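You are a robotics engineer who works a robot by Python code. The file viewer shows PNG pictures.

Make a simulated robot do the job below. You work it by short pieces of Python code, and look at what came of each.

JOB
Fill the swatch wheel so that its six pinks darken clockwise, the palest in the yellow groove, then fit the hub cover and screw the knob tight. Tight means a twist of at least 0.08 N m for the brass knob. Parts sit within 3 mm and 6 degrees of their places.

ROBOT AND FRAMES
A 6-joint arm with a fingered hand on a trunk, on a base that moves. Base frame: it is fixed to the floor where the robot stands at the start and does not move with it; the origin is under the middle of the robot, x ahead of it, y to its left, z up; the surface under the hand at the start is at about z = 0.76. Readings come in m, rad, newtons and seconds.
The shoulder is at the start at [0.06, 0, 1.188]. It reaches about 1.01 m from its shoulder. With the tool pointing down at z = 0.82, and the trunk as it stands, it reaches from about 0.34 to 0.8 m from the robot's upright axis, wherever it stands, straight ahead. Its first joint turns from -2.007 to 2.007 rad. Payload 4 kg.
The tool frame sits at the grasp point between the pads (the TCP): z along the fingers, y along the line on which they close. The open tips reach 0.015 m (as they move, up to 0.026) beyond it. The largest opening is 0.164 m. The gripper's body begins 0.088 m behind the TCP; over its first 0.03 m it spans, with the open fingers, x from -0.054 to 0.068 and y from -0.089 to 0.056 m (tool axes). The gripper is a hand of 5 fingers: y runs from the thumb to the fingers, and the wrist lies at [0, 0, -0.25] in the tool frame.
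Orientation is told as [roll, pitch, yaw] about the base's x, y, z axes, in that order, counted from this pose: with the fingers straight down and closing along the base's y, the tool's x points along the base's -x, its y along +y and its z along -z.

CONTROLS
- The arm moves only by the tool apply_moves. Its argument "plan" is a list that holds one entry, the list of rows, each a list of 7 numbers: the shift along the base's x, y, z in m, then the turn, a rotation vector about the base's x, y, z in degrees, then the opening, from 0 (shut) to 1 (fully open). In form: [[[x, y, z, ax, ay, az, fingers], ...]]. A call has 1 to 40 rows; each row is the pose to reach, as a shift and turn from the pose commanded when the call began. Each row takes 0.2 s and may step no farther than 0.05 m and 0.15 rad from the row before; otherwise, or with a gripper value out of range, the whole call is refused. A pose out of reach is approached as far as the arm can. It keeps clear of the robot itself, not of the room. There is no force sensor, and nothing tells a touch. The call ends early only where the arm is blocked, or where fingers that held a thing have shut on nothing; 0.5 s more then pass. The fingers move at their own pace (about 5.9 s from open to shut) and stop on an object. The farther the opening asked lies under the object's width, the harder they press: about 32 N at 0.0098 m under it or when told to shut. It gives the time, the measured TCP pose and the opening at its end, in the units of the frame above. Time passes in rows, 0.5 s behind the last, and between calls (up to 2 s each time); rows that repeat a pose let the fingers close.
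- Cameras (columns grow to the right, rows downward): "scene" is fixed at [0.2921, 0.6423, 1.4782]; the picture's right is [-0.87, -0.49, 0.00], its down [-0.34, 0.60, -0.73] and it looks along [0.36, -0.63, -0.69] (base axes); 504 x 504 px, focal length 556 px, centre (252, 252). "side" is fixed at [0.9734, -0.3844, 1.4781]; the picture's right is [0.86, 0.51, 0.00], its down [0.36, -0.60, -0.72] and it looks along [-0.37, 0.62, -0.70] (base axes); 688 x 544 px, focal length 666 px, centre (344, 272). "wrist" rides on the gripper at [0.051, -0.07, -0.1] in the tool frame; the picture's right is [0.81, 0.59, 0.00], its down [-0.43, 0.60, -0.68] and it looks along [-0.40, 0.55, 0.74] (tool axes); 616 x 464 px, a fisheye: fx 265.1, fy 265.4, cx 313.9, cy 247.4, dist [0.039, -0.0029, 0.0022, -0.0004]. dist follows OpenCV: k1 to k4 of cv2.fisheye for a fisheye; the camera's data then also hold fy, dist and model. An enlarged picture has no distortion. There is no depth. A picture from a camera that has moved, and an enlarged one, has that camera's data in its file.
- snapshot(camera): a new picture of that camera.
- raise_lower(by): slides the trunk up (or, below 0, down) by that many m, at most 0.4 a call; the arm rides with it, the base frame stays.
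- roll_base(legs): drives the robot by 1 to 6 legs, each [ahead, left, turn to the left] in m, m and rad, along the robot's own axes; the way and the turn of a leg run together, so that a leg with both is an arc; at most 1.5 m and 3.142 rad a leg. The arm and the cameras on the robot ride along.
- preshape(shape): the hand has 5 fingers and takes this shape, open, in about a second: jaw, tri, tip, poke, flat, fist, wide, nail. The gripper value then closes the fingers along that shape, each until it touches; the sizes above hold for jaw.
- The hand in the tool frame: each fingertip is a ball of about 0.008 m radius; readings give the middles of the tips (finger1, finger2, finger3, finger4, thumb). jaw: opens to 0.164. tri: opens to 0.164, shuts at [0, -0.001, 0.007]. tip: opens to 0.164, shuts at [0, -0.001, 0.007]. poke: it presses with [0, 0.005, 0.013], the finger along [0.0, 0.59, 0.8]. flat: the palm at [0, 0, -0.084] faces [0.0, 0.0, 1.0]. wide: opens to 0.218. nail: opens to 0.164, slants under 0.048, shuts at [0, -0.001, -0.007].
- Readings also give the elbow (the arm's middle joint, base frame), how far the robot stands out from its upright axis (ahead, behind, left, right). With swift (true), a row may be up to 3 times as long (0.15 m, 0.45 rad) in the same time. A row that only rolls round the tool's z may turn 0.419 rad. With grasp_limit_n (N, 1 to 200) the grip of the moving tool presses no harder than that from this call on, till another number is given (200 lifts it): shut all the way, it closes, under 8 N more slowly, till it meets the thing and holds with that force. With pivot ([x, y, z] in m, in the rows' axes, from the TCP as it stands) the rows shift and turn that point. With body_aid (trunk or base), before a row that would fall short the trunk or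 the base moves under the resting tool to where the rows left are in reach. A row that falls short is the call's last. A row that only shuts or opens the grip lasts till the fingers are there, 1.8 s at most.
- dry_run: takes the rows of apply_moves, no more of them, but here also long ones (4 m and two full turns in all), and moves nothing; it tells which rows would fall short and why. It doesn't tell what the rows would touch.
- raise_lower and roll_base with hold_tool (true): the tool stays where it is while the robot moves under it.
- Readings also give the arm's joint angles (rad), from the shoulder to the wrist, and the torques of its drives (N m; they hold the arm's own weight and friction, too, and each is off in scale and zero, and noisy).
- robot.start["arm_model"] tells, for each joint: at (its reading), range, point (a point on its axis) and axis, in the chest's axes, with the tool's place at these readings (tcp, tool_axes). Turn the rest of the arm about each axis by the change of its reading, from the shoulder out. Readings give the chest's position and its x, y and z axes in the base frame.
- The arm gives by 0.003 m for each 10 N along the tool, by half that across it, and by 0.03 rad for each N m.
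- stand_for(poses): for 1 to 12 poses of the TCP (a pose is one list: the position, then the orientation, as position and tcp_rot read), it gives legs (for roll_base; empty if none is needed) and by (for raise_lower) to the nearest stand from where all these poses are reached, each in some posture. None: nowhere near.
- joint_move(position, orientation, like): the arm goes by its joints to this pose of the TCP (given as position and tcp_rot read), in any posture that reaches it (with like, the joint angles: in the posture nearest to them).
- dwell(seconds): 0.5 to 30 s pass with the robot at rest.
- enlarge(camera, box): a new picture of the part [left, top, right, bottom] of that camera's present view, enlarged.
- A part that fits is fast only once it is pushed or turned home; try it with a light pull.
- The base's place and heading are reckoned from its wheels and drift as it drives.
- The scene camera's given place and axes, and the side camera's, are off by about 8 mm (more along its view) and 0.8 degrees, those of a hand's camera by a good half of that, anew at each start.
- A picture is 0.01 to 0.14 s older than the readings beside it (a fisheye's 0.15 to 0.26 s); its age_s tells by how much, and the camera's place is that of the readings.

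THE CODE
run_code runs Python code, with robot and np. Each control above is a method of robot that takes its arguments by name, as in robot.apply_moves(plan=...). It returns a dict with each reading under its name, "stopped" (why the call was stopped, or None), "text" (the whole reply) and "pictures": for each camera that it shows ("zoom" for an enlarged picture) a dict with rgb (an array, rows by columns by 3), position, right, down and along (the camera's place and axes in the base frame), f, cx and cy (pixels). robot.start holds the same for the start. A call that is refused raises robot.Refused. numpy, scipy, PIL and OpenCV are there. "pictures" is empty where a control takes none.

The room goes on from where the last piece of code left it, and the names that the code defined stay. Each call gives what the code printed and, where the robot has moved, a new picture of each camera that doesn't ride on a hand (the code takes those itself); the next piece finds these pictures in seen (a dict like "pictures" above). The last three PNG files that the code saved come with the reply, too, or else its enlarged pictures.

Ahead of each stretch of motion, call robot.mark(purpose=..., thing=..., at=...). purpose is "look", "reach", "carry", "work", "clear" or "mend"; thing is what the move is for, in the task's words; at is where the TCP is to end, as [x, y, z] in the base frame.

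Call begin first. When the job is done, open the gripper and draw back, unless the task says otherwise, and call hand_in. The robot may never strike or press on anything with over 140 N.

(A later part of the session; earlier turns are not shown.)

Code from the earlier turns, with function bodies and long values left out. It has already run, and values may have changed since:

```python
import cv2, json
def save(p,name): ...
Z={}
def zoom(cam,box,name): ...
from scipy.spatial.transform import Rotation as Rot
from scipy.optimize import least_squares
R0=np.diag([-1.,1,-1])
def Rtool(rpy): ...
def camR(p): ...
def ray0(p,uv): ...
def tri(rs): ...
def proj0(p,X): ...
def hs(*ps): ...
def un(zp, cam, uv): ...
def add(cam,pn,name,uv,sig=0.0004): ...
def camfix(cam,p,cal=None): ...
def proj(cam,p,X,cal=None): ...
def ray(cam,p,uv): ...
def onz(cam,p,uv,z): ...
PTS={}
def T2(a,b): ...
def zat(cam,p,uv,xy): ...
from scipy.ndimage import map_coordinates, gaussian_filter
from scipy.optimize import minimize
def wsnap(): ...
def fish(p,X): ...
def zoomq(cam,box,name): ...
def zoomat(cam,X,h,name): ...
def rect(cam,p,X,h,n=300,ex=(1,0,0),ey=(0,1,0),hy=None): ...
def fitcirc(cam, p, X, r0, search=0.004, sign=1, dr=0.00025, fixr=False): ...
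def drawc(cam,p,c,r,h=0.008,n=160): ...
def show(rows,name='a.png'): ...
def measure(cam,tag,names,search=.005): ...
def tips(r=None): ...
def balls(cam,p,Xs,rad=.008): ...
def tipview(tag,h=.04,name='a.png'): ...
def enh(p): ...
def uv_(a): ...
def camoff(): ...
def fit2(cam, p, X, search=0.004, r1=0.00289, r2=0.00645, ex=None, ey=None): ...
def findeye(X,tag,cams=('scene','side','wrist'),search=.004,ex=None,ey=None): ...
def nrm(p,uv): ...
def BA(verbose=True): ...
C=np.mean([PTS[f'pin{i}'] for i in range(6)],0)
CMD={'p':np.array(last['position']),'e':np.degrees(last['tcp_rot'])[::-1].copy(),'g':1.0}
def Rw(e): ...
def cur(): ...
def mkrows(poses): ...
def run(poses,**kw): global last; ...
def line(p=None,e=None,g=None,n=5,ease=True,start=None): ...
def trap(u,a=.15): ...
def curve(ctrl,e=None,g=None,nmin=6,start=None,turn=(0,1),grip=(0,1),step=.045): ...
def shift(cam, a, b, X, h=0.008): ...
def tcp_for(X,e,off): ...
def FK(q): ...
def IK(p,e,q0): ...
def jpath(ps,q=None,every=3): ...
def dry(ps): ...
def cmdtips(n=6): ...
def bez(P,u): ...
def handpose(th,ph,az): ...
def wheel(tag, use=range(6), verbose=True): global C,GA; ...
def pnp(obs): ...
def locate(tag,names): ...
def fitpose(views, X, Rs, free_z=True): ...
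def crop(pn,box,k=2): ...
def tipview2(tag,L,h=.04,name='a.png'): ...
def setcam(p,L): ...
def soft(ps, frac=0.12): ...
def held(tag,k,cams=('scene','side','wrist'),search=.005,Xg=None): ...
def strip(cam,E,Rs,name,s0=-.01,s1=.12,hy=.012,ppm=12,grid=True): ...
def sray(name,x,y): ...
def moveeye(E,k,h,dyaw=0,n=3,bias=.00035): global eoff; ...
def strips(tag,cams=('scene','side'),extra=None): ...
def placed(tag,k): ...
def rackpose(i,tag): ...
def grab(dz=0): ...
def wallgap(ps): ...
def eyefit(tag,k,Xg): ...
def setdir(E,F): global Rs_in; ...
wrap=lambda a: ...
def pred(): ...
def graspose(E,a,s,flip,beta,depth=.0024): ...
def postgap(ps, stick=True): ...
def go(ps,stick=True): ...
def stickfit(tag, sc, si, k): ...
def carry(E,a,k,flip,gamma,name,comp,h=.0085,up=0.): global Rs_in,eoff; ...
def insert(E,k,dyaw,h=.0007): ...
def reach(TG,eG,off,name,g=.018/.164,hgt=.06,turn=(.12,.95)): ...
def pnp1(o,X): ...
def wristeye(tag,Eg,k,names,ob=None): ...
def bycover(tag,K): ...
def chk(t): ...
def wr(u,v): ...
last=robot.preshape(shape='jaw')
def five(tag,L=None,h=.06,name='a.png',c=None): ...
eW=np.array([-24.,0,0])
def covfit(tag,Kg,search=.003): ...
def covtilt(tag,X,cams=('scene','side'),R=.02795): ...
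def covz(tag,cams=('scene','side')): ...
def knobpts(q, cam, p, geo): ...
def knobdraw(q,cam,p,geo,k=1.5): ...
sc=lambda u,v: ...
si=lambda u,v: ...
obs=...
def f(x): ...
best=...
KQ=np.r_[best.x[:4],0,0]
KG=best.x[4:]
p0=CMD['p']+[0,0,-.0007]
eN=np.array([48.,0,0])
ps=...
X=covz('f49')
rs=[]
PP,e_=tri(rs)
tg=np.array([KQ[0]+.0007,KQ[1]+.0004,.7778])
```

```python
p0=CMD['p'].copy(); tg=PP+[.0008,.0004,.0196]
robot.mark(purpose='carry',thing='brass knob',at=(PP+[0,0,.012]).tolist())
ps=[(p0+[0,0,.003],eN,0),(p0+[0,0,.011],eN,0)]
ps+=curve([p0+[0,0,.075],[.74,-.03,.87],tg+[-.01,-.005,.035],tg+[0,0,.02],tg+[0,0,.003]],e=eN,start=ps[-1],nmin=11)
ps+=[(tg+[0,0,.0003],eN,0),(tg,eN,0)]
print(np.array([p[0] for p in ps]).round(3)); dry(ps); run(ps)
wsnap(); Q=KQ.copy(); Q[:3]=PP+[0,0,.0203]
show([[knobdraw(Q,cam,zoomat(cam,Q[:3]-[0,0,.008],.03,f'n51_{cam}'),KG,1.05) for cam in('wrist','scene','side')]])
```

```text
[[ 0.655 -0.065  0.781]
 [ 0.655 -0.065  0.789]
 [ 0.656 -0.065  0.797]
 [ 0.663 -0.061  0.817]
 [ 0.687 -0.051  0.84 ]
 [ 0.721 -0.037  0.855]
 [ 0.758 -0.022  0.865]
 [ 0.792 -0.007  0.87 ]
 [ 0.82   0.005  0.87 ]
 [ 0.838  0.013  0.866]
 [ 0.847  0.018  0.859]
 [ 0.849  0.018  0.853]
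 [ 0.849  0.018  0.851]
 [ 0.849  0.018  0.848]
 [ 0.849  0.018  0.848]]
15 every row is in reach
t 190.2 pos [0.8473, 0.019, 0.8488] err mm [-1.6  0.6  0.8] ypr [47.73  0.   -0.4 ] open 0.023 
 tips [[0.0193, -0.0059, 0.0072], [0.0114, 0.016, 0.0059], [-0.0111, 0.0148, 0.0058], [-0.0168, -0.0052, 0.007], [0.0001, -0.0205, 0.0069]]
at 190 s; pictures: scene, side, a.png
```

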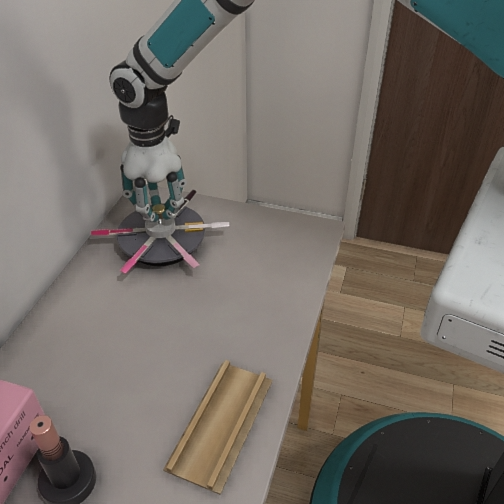

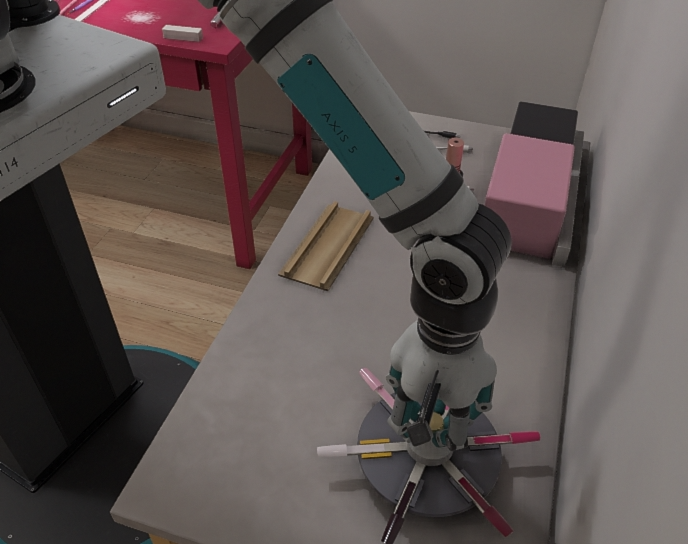

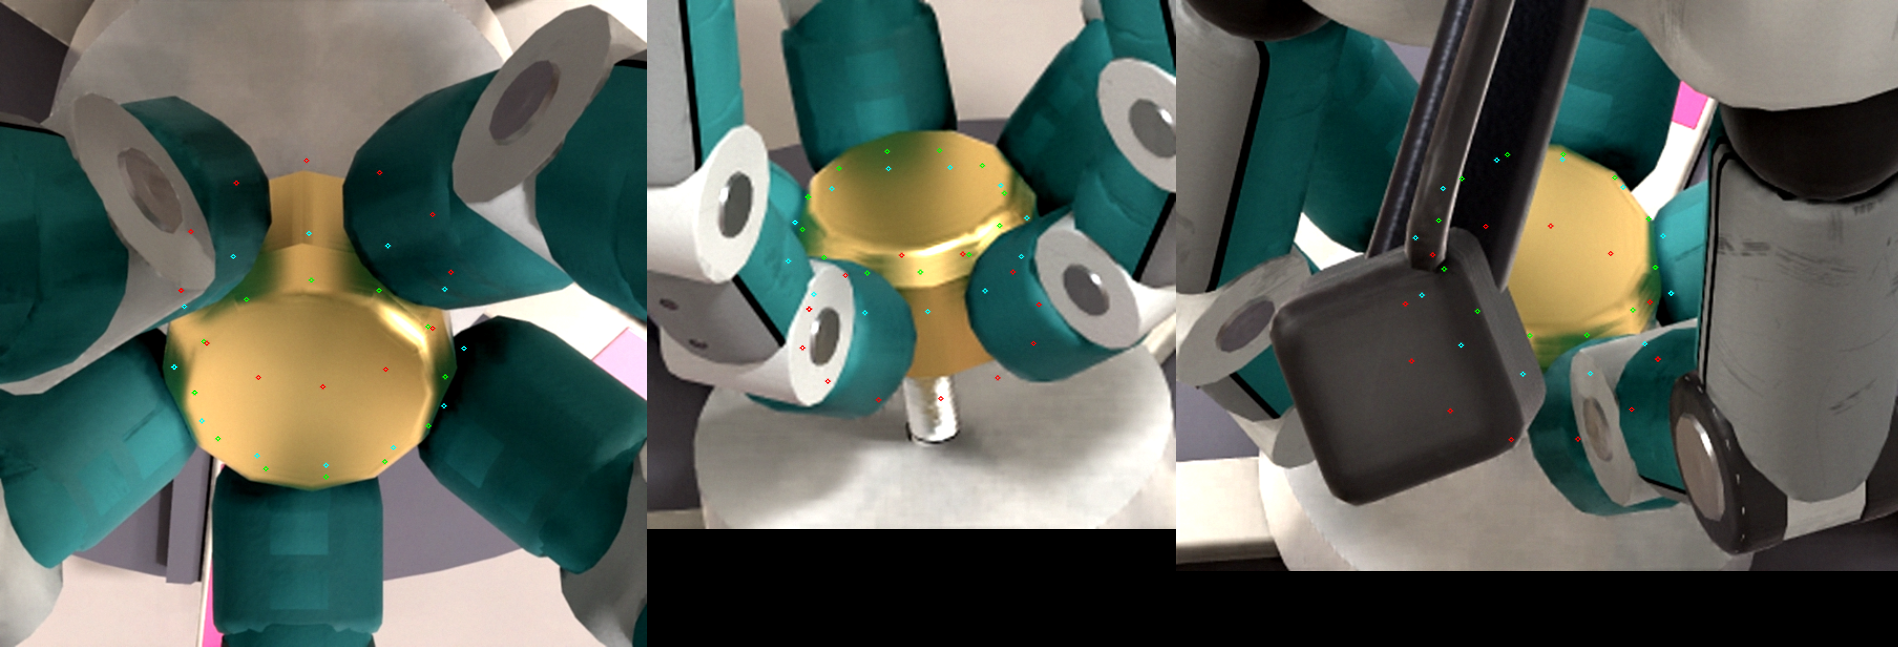

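```python
from scipy.spatial import ConvexHull
def hullpts(q,cam,p,n=8):
    U=proj(cam,p,np.vstack([r[:12] for r in knobpts(q,cam,p,KG)])); H=U[ConvexHull(U).vertices]; A=H; B=np.roll(H,-1,0)
    t=(np.arange(n)+.5)/n; P=(A[:,None]+(B-A)[:,None]*t[None,:,None]).reshape(-1,2); d=B-A; Ln=np.linalg.norm(d,axis=1); N=np.stack([d[:,1],-d[:,0]],1)/Ln[:,None]
    return P,np.repeat(N,n,0),np.repeat(Ln,n)/Ln.sum()/n,H
def gold(p):
    a=gaussian_filter(p['rgb'].astype(float),(.7,.7,0)); return np.clip((.4*a[...,0]+.6*a[...,1]-a[...,2])/(a[...,1]+8),.05,.32)
def knobfit(tag,q0,cams=('scene','side'),free=(0,1,2,3),span=.0025):
    G={c:gold(Z[f'{tag}_{c}']) for c in cams}; scl=np.array([1e-3]*3+[4,2,2]); free=list(free)
    def mk(x): q=np.array(q0,float); q[free]+=x*scl[free]; return q
    def sc(x,d=1.5):
        s=0
        for c in cams:
            P,N,w,_=hullpts(mk(x),c,Z[f'{tag}_{c}']); m=lambda U:map_coordinates(G[c],(U-.5).T[::-1],order=1,mode='nearest')
            s+=(w*np.maximum(m(P-d*N)-m(P+d*N),0)).sum()
        return -s
    rng=np.random.default_rng(0); st=sorted((rng.uniform(-1,1,len(free))*span*1e3 for _ in range(1500)),key=lambda x:sc(x,4))[:8]
    nm=lambda x,d,s:minimize(sc,x,args=(d,),method='Nelder-Mead',options=dict(initial_simplex=np.vstack([x,x+np.eye(len(x))*s]),xatol=.01,fatol=1e-5))
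    b=min((nm(nm(x,3,.4).x,1.3,.15) for x in st),key=lambda s:s.fun); q=mk(b.x)
    print('knob top - post mm',((q[:3]-PP)*1000).round(2),'yaw,tilt',q[3:].round(1),'score',round(-b.fun,3)); return q
def hulldraw(q,cam,p,k=1.4):
    im=knobdraw(q,cam,p,KG,k); cv2.polylines(im,[(hullpts(q,cam,p)[3]*k*16).astype(np.int32)],True,(255,0,255),1,cv2.LINE_AA,4); return im
Q=knobfit('n51',Q); Qt=knobfit('n51',Q,free=range(6),span=.001); Qw=knobfit('n51',Q,cams=('wrist',))
show([[hulldraw(Q,c,Z[f'n51_{c}']) for c in('scene','side')]])
```

```text
knob top - post mm [-1.26 -1.09 22.85] yaw,tilt [17.6  0.   0. ] score 0.074
knob top - post mm [-0.77 -1.32 22.96] yaw,tilt [16.1  1.7  2.5] score 0.089
knob top - post mm [ 1.01  0.15 22.38] yaw,tilt [13.  0.  0.] score 0.067
at 190 s; pictures: a.png
```

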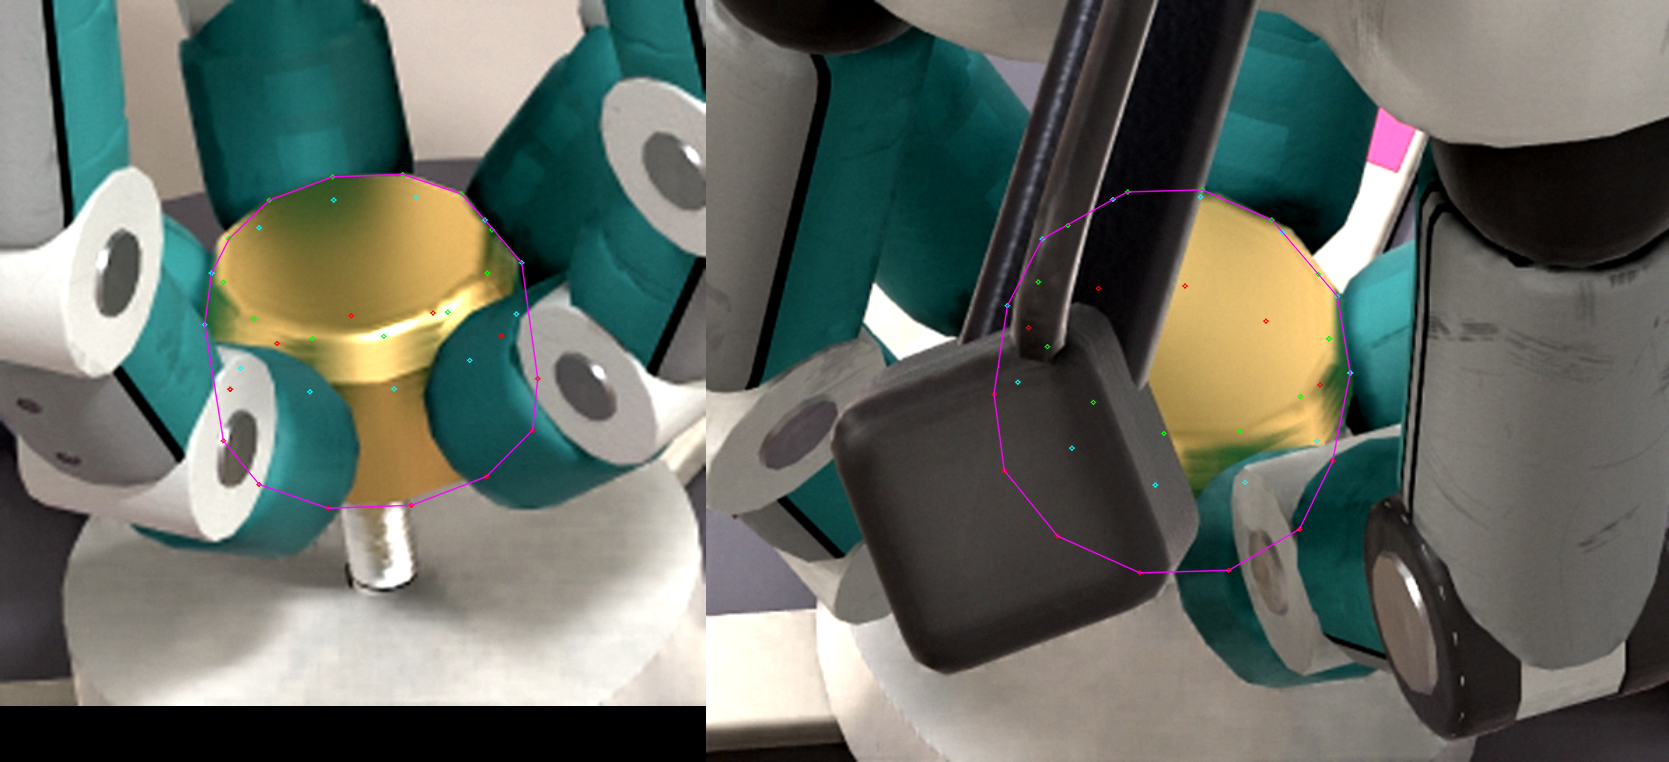

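```python
Qw=knobfit('n51',Qw,cams=('wrist',),free=range(6),span=.001)
Q0w=knobfit('n50',KQ,cams=('wrist',),free=range(6),span=.0015)
show([[hulldraw(Qw,'wrist',Z['n51_wrist'],1.1)]+[hulldraw(Qt,c,Z[f'n51_{c}'],1.3) for c in('scene','side')]])
```

```text
knob top - post mm [ 0.57  0.47 22.63] yaw,tilt [10.3 -3.2 -2.7] score 0.075
knob top - post mm [-194.18  -82.16  -48.87] yaw,tilt [11.3 -3.5 -3.3] score 0.069
at 190 s; pictures: none, as the robot has not moved
```

```python
def crop(q,cam,p,n=760,h=.021):
    u=proj(cam,p,np.array(q[:3])-[0,0,.006]); o=camfix(cam,p)[0]; s=h*p['f']/np.linalg.norm(q[:3]-o); k=n/2/s
    im=hulldraw(q,cam,p,k); im=cv2.copyMakeBorder(im,n,n,n,n,cv2.BORDER_CONSTANT); x,y=(u*k+n).astype(int)
    return im[y-n//2:y+n//2,x-n//2:x+n//2]
show([[crop(Qw,'wrist',Z['n51_wrist']),crop(Q0w,'wrist',Z['n50_wrist'])],[crop(Qt,c,Z[f'n51_{c}']) for c in('scene','side')]])
```

```text
at 190 s; pictures: a.png
```

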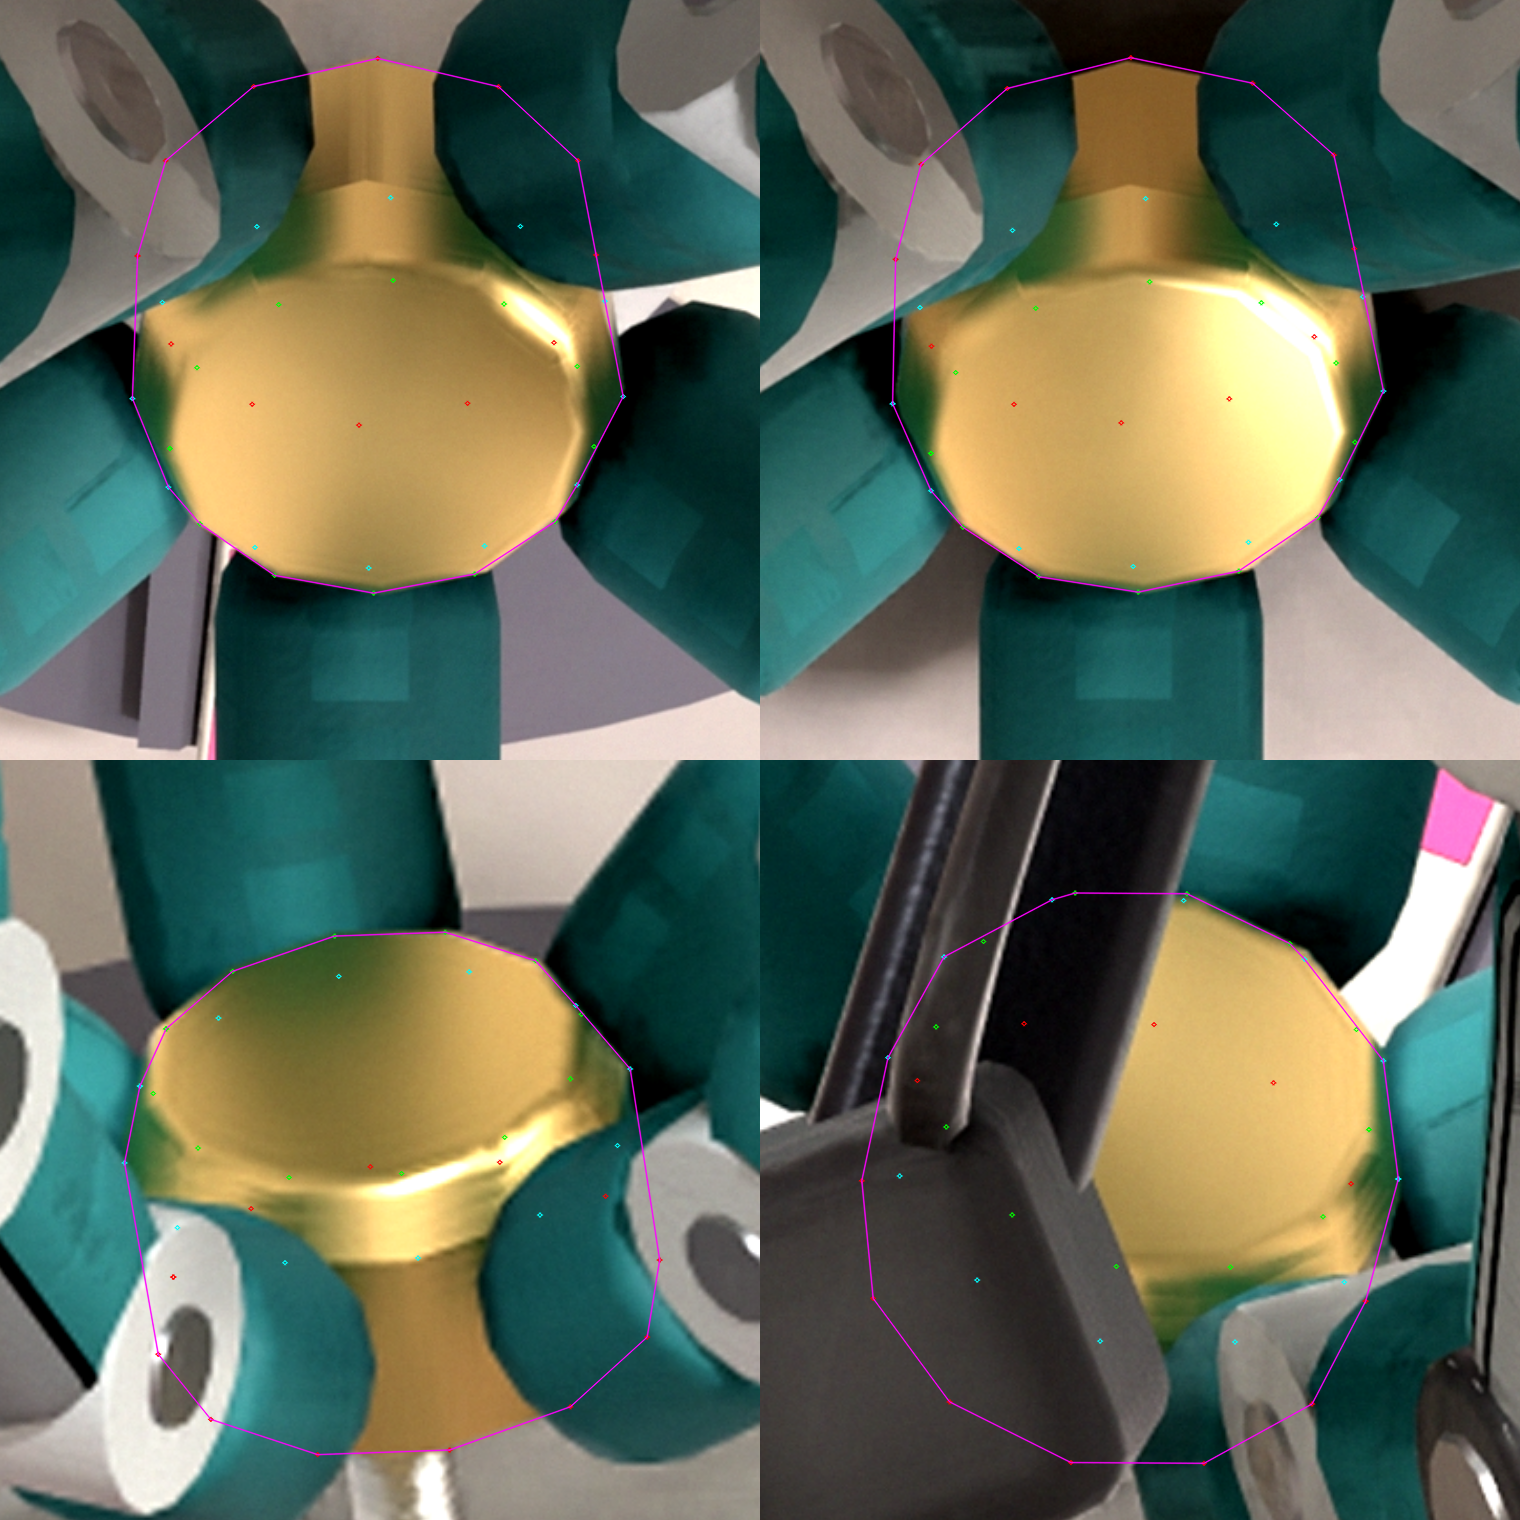

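```python
Rc_=Rot.from_rotvec(np.radians([-1.2,-2.3,0])); e1=(Rc_*Rw(CMD['e'])).as_euler('ZYX',degrees=True); assert (Rw(e1)*(Rc_*Rw(CMD['e'])).inv()).magnitude()<1e-6
tg=CMD['p']+(PP+[0,0,.0188]-Qt[:3])
run(soft(line(tg,e1,n=3),.05))
def knoblook(tag,Qg,cams=('scene','side'),free=(0,1,2,3),span=.002):
    wsnap()
    for cam in('wrist','scene','side'): zoomat(cam,Qg[:3]-[0,0,.008],.03,f'{tag}_{cam}')
    q=knobfit(tag,Qg,cams,free,span); qw=knobfit(tag,q,('wrist',),(0,1,3),.003)
    show([[crop(qw,'wrist',Z[f'{tag}_wrist'],640)]+[crop(q,c,Z[f'{tag}_{c}'],640) for c in('scene','side')]]); return q,qw
Q,Qw=knoblook('n52',np.r_[PP+[0,0,.0185],16,0,0]); Qt=knobfit('n52',Q,free=range(6),span=.001)
```

```text
t 191.4 pos [0.8493, 0.0187, 0.8435] err mm [-0.3 -1.  -0.3] ypr [47.96 -0.63 -3.15] open 0.0222 
 tips [[0.0193, -0.0059, 0.0072], [0.0112, 0.016, 0.0063], [-0.0111, 0.0148, 0.0058], [-0.0168, -0.0052, 0.007], [0.0001, -0.0205, 0.0069]]
knob top - post mm [ 0.55 -0.99 17.15] yaw,tilt [16.8  0.   0. ] score 0.102
knob top - post mm [ 1.5  -0.2  17.15] yaw,tilt [16.5  0.   0. ] score 0.06
knob top - post mm [ 0.41 -0.89 17.13] yaw,tilt [17.2 -0.8 -0.7] score 0.104
at 191 s; pictures: scene, side, a.png
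```

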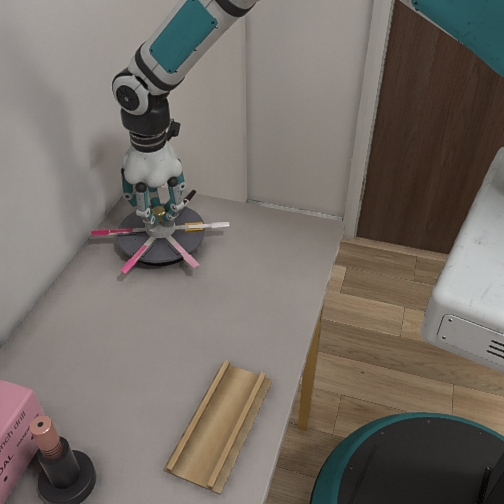

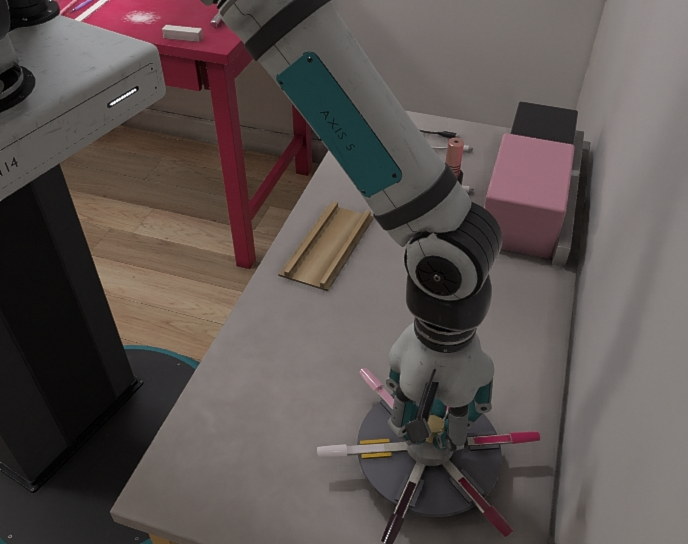

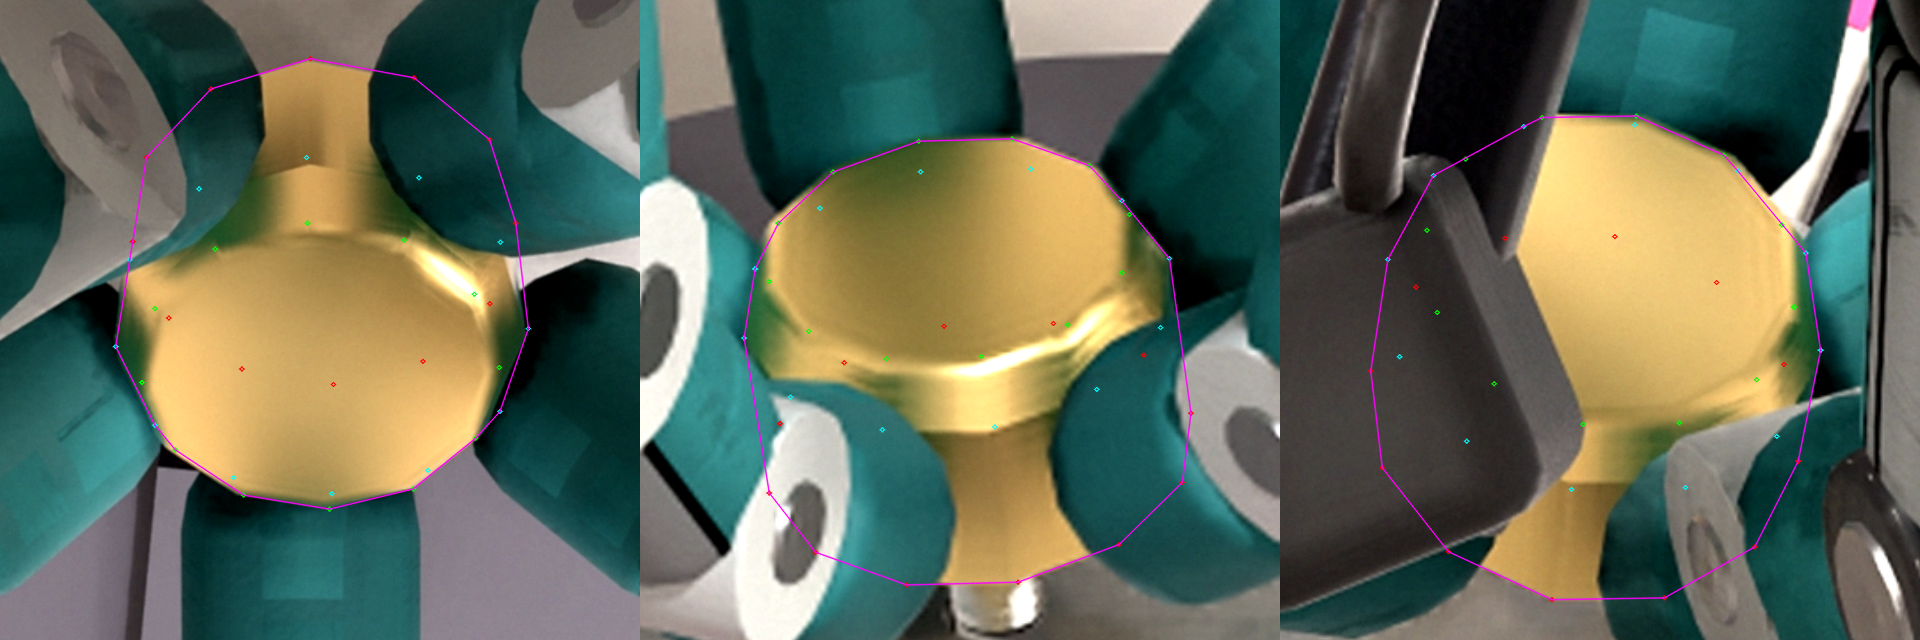

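```python
p1=CMD['p']+[-.0004,.0009,-.0002]
ps=[(p1,CMD['e'],0)]; ps+=soft(line(p1+[0,0,-.004],n=3,start=ps[-1]),.05)
run(ps)
Q,Qw=knoblook('n53',np.r_[PP+[0,0,.0145],16,0,0],span=.003); Qt=knobfit('n53',Q,free=range(6),span=.001); print(((Q[:3]-CMD['p'])*1000).round(2)); print(last['text'])
```

```text
t 192.5 pos [0.848, 0.0203, 0.8415] err mm [-1.2 -0.3  1.9] ypr [47.96 -0.52 -3.15] open 0.0222 
 tips [[0.0193, -0.0059, 0.0072], [0.0112, 0.016, 0.0063], [-0.0111, 0.0148, 0.0058], [-0.0168, -0.0052, 0.007], [0.0001, -0.0205, 0.0069]]
knob top - post mm [-0.51  0.43 13.75] yaw,tilt [16.7  0.   0. ] score 0.098
knob top - post mm [ 0.62  1.07 13.75] yaw,tilt [16.8  0.   0. ] score 0.051
knob top - post mm [-0.75  0.65 13.71] yaw,tilt [16.7 -1.5 -1.3] score 0.105
[-1.68 -2.19  2.51]
time_s: 192.5
position: [0.848, 0.0203, 0.8415]
tcp_rot: [-0.055, -0.009, 0.837]
opening: 0.0222
shape: jaw
fingertips: [[0.0193, -0.0059, 0.0072], [0.0112, 0.016, 0.0063], [-0.0111, 0.0148, 0.0058], [-0.0168, -0.0052, 0.007], [0.0001, -0.0205, 0.0069]]
joint angles: [-0.042, 0.953, 0.0, 1.436, -0.047, 0.705, -2.33]
joint torques: [0.2, -18.25, -0.61, -8.0, -0.01, -0.03, 0.13]
elbow: [0.5297, 0.0132, 1.3614]
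joints allow a turn about the tool's z of: [5.236, -0.698]
trunk travel left (down, up): [-0.716, 0.274]
robot x, y, heading: [0.1576, 0.0039, -0.002]
stands out: [0.744, 0.332, 0.308, 0.308]
chest position: [0.1627, 0.0026, 1.1868]
chest axes: [[1.0, 0.0005, -0.0022], [-0.0005, 1.0, -0.001], [0.0022, 0.001, 1.0]]
at 193 s; pictures: scene, side, a.png
```

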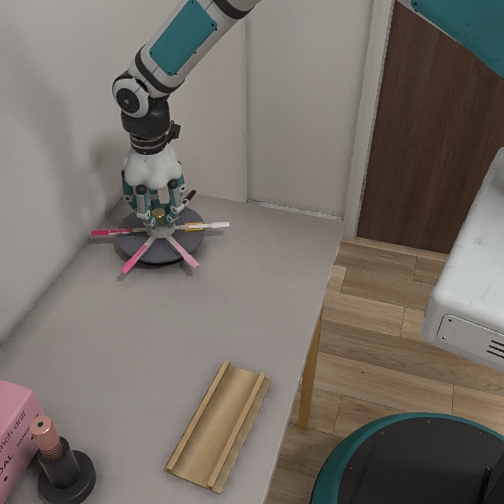

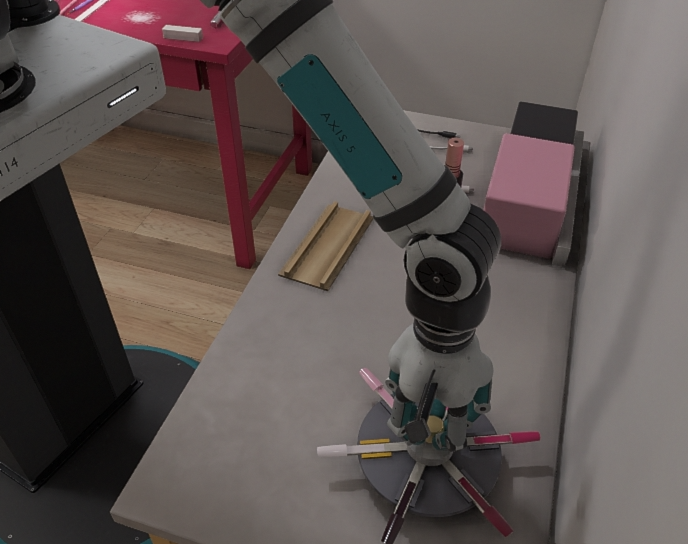

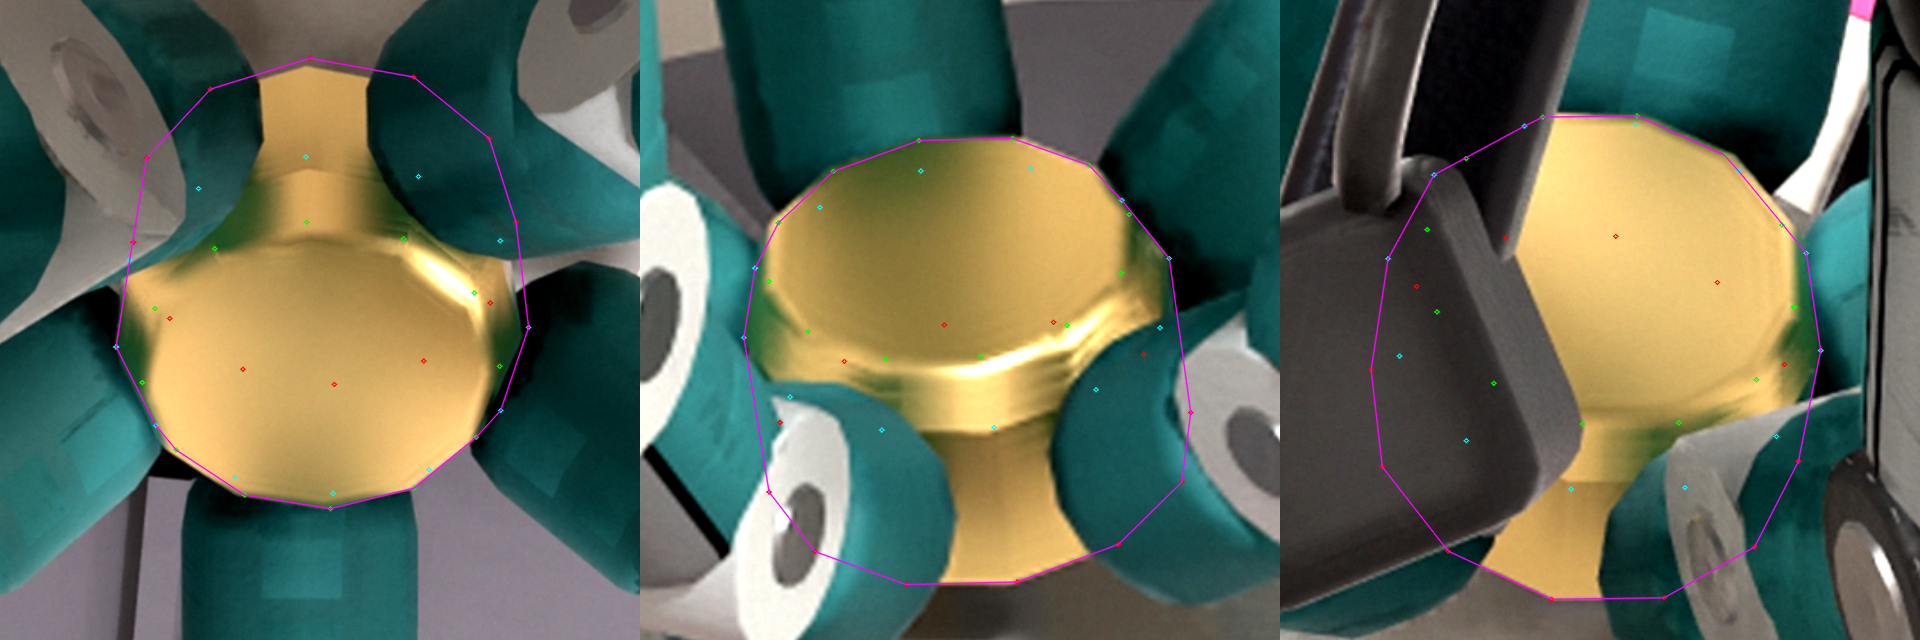

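```python
def canon(tag):
    p=dict(Z[f'{tag}_wrist']); setcam(p,(np.zeros(3),R0.astype(float))); Z[f'{tag}c_wrist']=p; o,Rc=camfix('wrist',p)
    return rect('wrist',p,np.array([0,0,-.005]),.021,630,Rc[0],-Rc[1])
def inhand(tag,ref='n52'):
    A,B=canon(ref),canon(tag); g=lambda a:gold({'rgb':a}).astype(np.float32); out=[]
    for nm,(x0,y0,x1,y1) in dict(nearbottom=(270,35,345,95),fartop=(200,455,440,535)).items():
        m=cv2.matchTemplate(g(B)[max(y0-35,0):y1+60,x0-40:x1+40],g(A)[y0:y1,x0:x1],cv2.TM_CCOEFF_NORMED); j,i=np.unravel_index(m.argmax(),m.shape); out.append((nm,round((i-40)/15,2),round((j-min(35,y0))/15,2),round(float(m.max()),2)))
    print(out); return A,B
run(soft(line(CMD['p']+[.0003,-.0003,-.0035],n=3),.05))
Q,Qw=knoblook('n54',np.r_[PP+[0,0,.0115],16,0,0],span=.003); Qt=knobfit('n54',Q,free=range(6),span=.001); print(((Q[:3]-CMD['p'])*1000).round(2),last['joint_torques'] if 'joint_torques' in last else last.keys())
A,B=inhand('n53'); _,B2=inhand('n54')
def grid(a):
    a=enh({'rgb':a}).copy()
    for x in range(15,630,60):
        for y_ in range(15,630,60): cv2.circle(a,(x,y_),1,(255,0,255),-1)
    return a
show([[grid(x) for x in(A,B,B2)]],'b.png')
```

```text
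t 193.4 pos [0.8488, 0.0202, 0.8378] err mm [-0.7 -0.1  1.7] ypr [47.96 -0.63 -3.15] open 0.0221 
 tips [[0.0193, -0.0059, 0.0072], [0.0112, 0.016, 0.0063], [-0.0111, 0.0148, 0.0058], [-0.017, -0.0055, 0.0073], [0.0001, -0.0205, 0.0069]]
knob top - post mm [ 0.01  0.18 10.56] yaw,tilt [14.2  0.   0. ] score 0.089
knob top - post mm [ 0.21  1.04 10.56] yaw,tilt [16.5  0.   0. ] score 0.056
knob top - post mm [-0.65  0.13 10.46] yaw,tilt [17.8 -0.5 -2.8] score 0.101
[-1.46 -2.15  2.82] dict_keys(['stopped', 'text', 'time_s', 'position', 'tcp_rot', 'opening', 'shape', 'fingertips', 'joint angles', 'joint torques', 'elbow', "joints allow a turn about the tool's z of", 'trunk travel left (down, up)', 'robot x, y, heading', 'stands out', 'chest position', 'chest axes', 'pictures'])
[('nearbottom', np.float64(0.07), np.float64(-0.07), 1.0), ('fartop', np.float64(0.07), np.float64(0.0), 1.0)]
[('nearbottom', np.float64(0.0), np.float64(-0.13), 1.0), ('fartop', np.float64(0.07), np.float64(0.0), 1.0)]
at 193 s; pictures: scene, side, a.png, b.png
```

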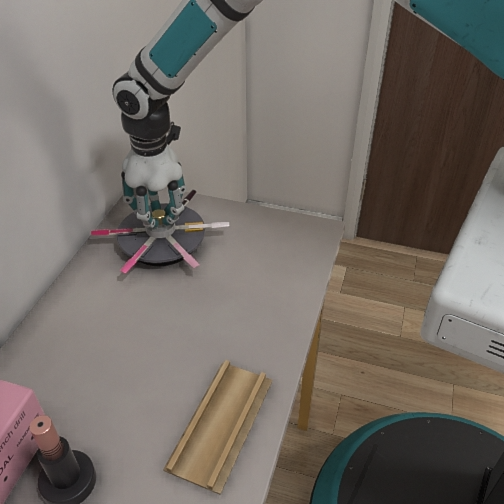

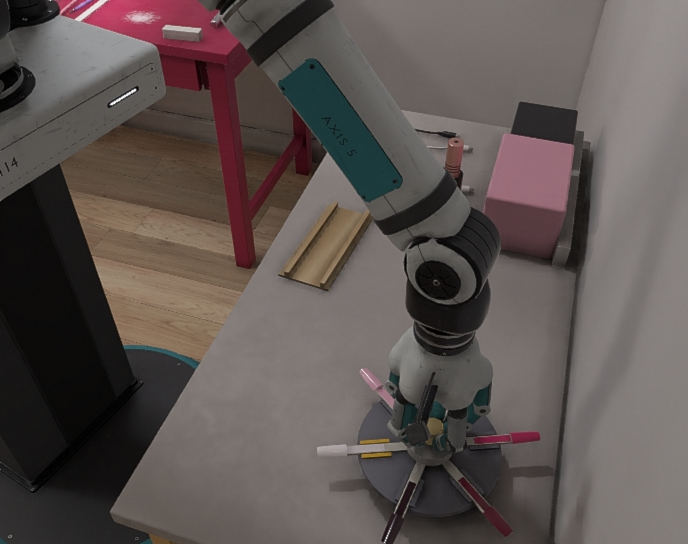

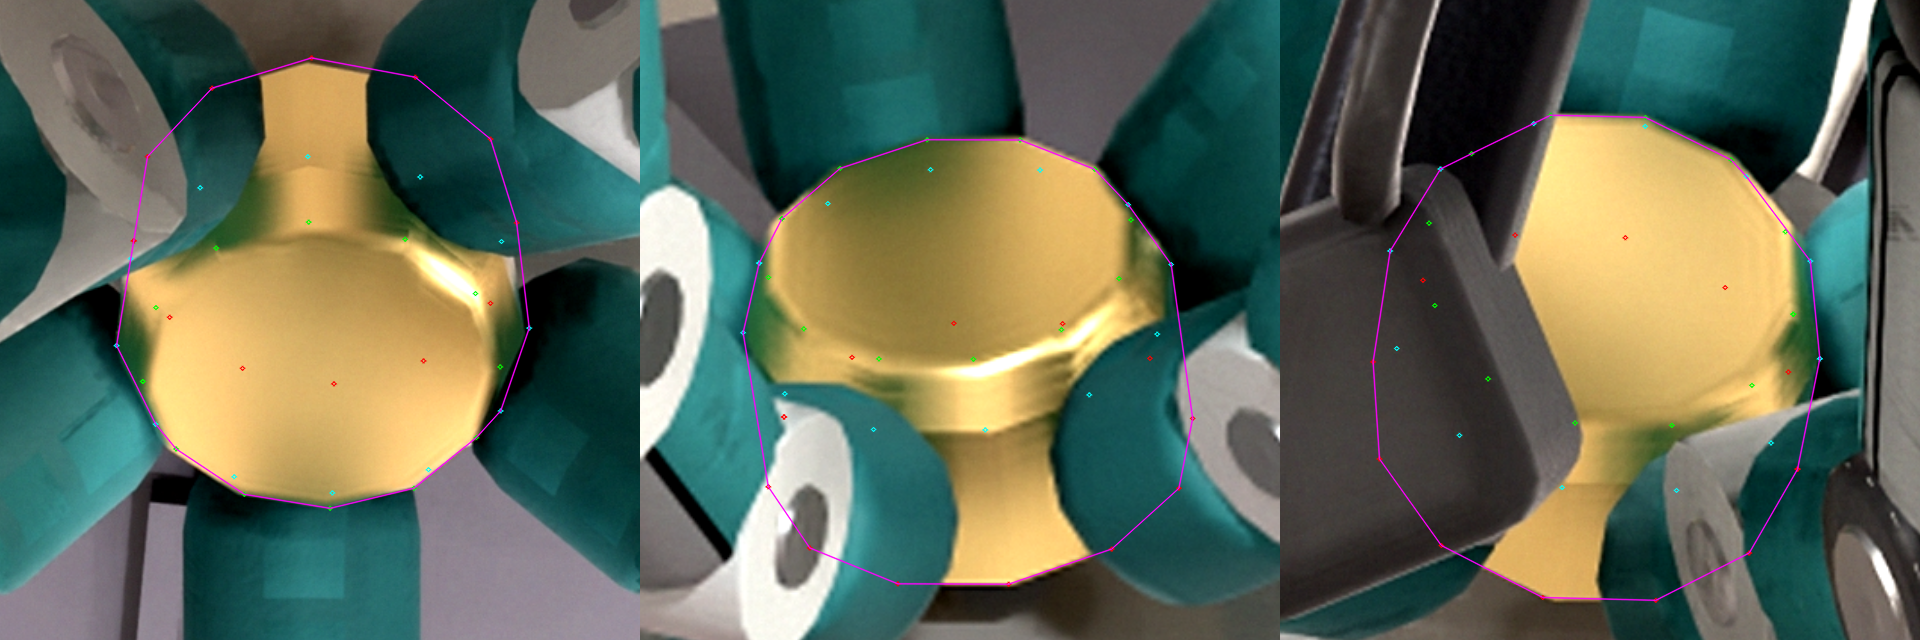

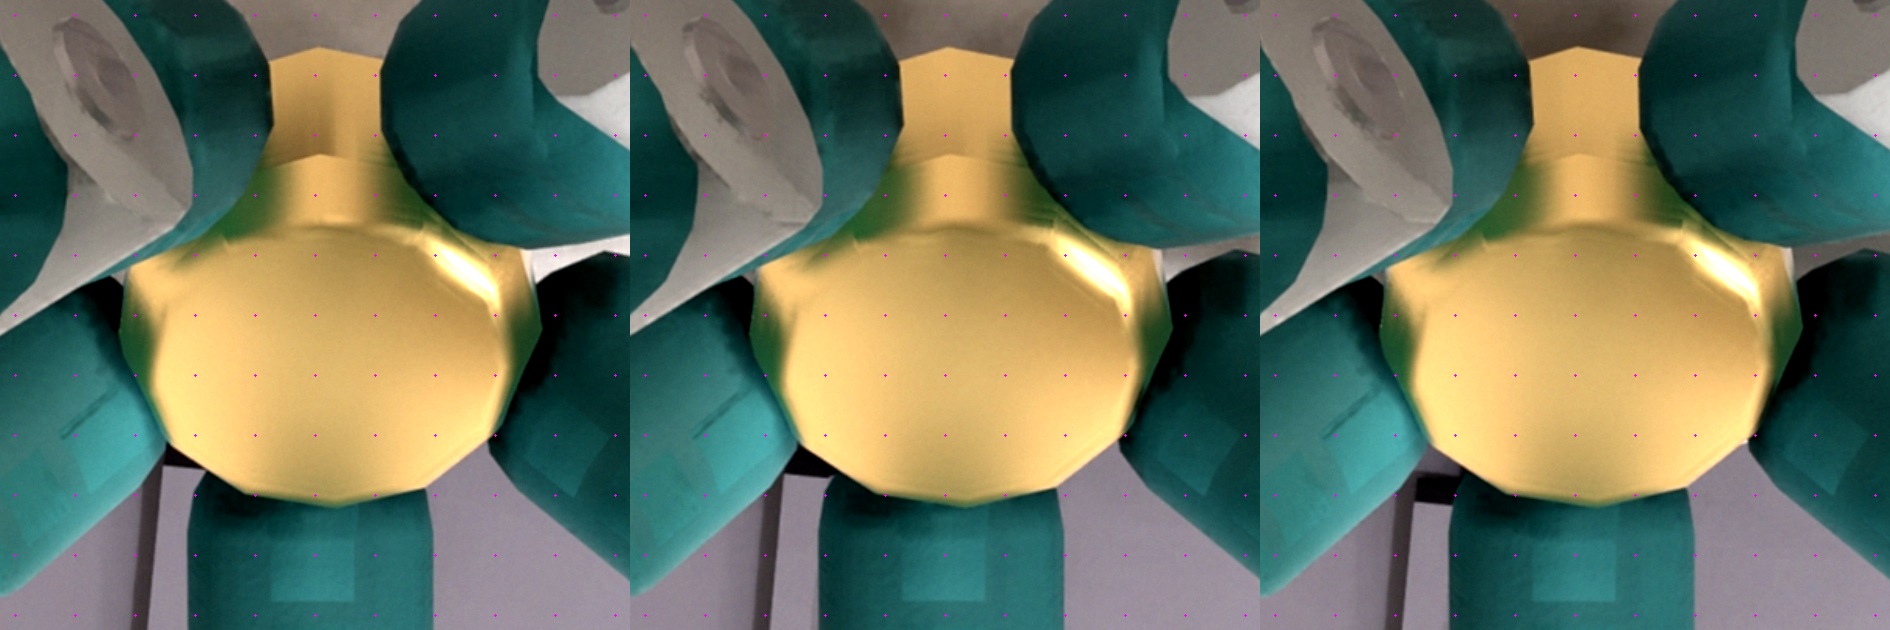

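```python
print(last['joint torques'])
run(soft(line(CMD['p']+[.0001,0,-.0042],n=3),.05))
Q,Qw=knoblook('n55',np.r_[PP+[0,0,.008],16,0,0],span=.003); Qt=knobfit('n55',Q,free=range(6),span=.001); print(((Q[:3]-CMD['p'])*1000).round(2),last['joint torques'])
A,B=inhand('n55'); show([[grid(x) for x in(A,B)]],'b.png')
```

```text
[-0.36, -17.74, -0.73, -8.56, -0.05, -0.12, 0.19]
t 194.3 pos [0.8487, 0.0202, 0.8347] err mm [-0.9 -0.1  2.8] ypr [47.96 -0.57 -2.98] open 0.0221 
 tips [[0.0193, -0.0059, 0.0072], [0.0112, 0.016, 0.0063], [-0.0111, 0.0148, 0.0058], [-0.0169, -0.0063, 0.0072], [0.0001, -0.0205, 0.0069]]
knob top - post mm [-0.42 -0.06  8.62] yaw,tilt [17.7  0.   0. ] score 0.086
knob top - post mm [0.75 0.57 8.62] yaw,tilt [15.4  0.   0. ] score 0.061
knob top - post mm [-0.56  0.01  8.59] yaw,tilt [17.3 -0.5 -0.9] score 0.089
[-1.99 -2.38  5.07] [-0.46, -15.95, -0.72, -7.62, 0.03, -0.45, 0.18]
[('nearbottom', np.float64(0.13), np.float64(-0.13), 0.99), ('fartop', np.float64(0.13), np.float64(0.07), 1.0)]
at 194 s; pictures: scene, side, a.png, b.png
```

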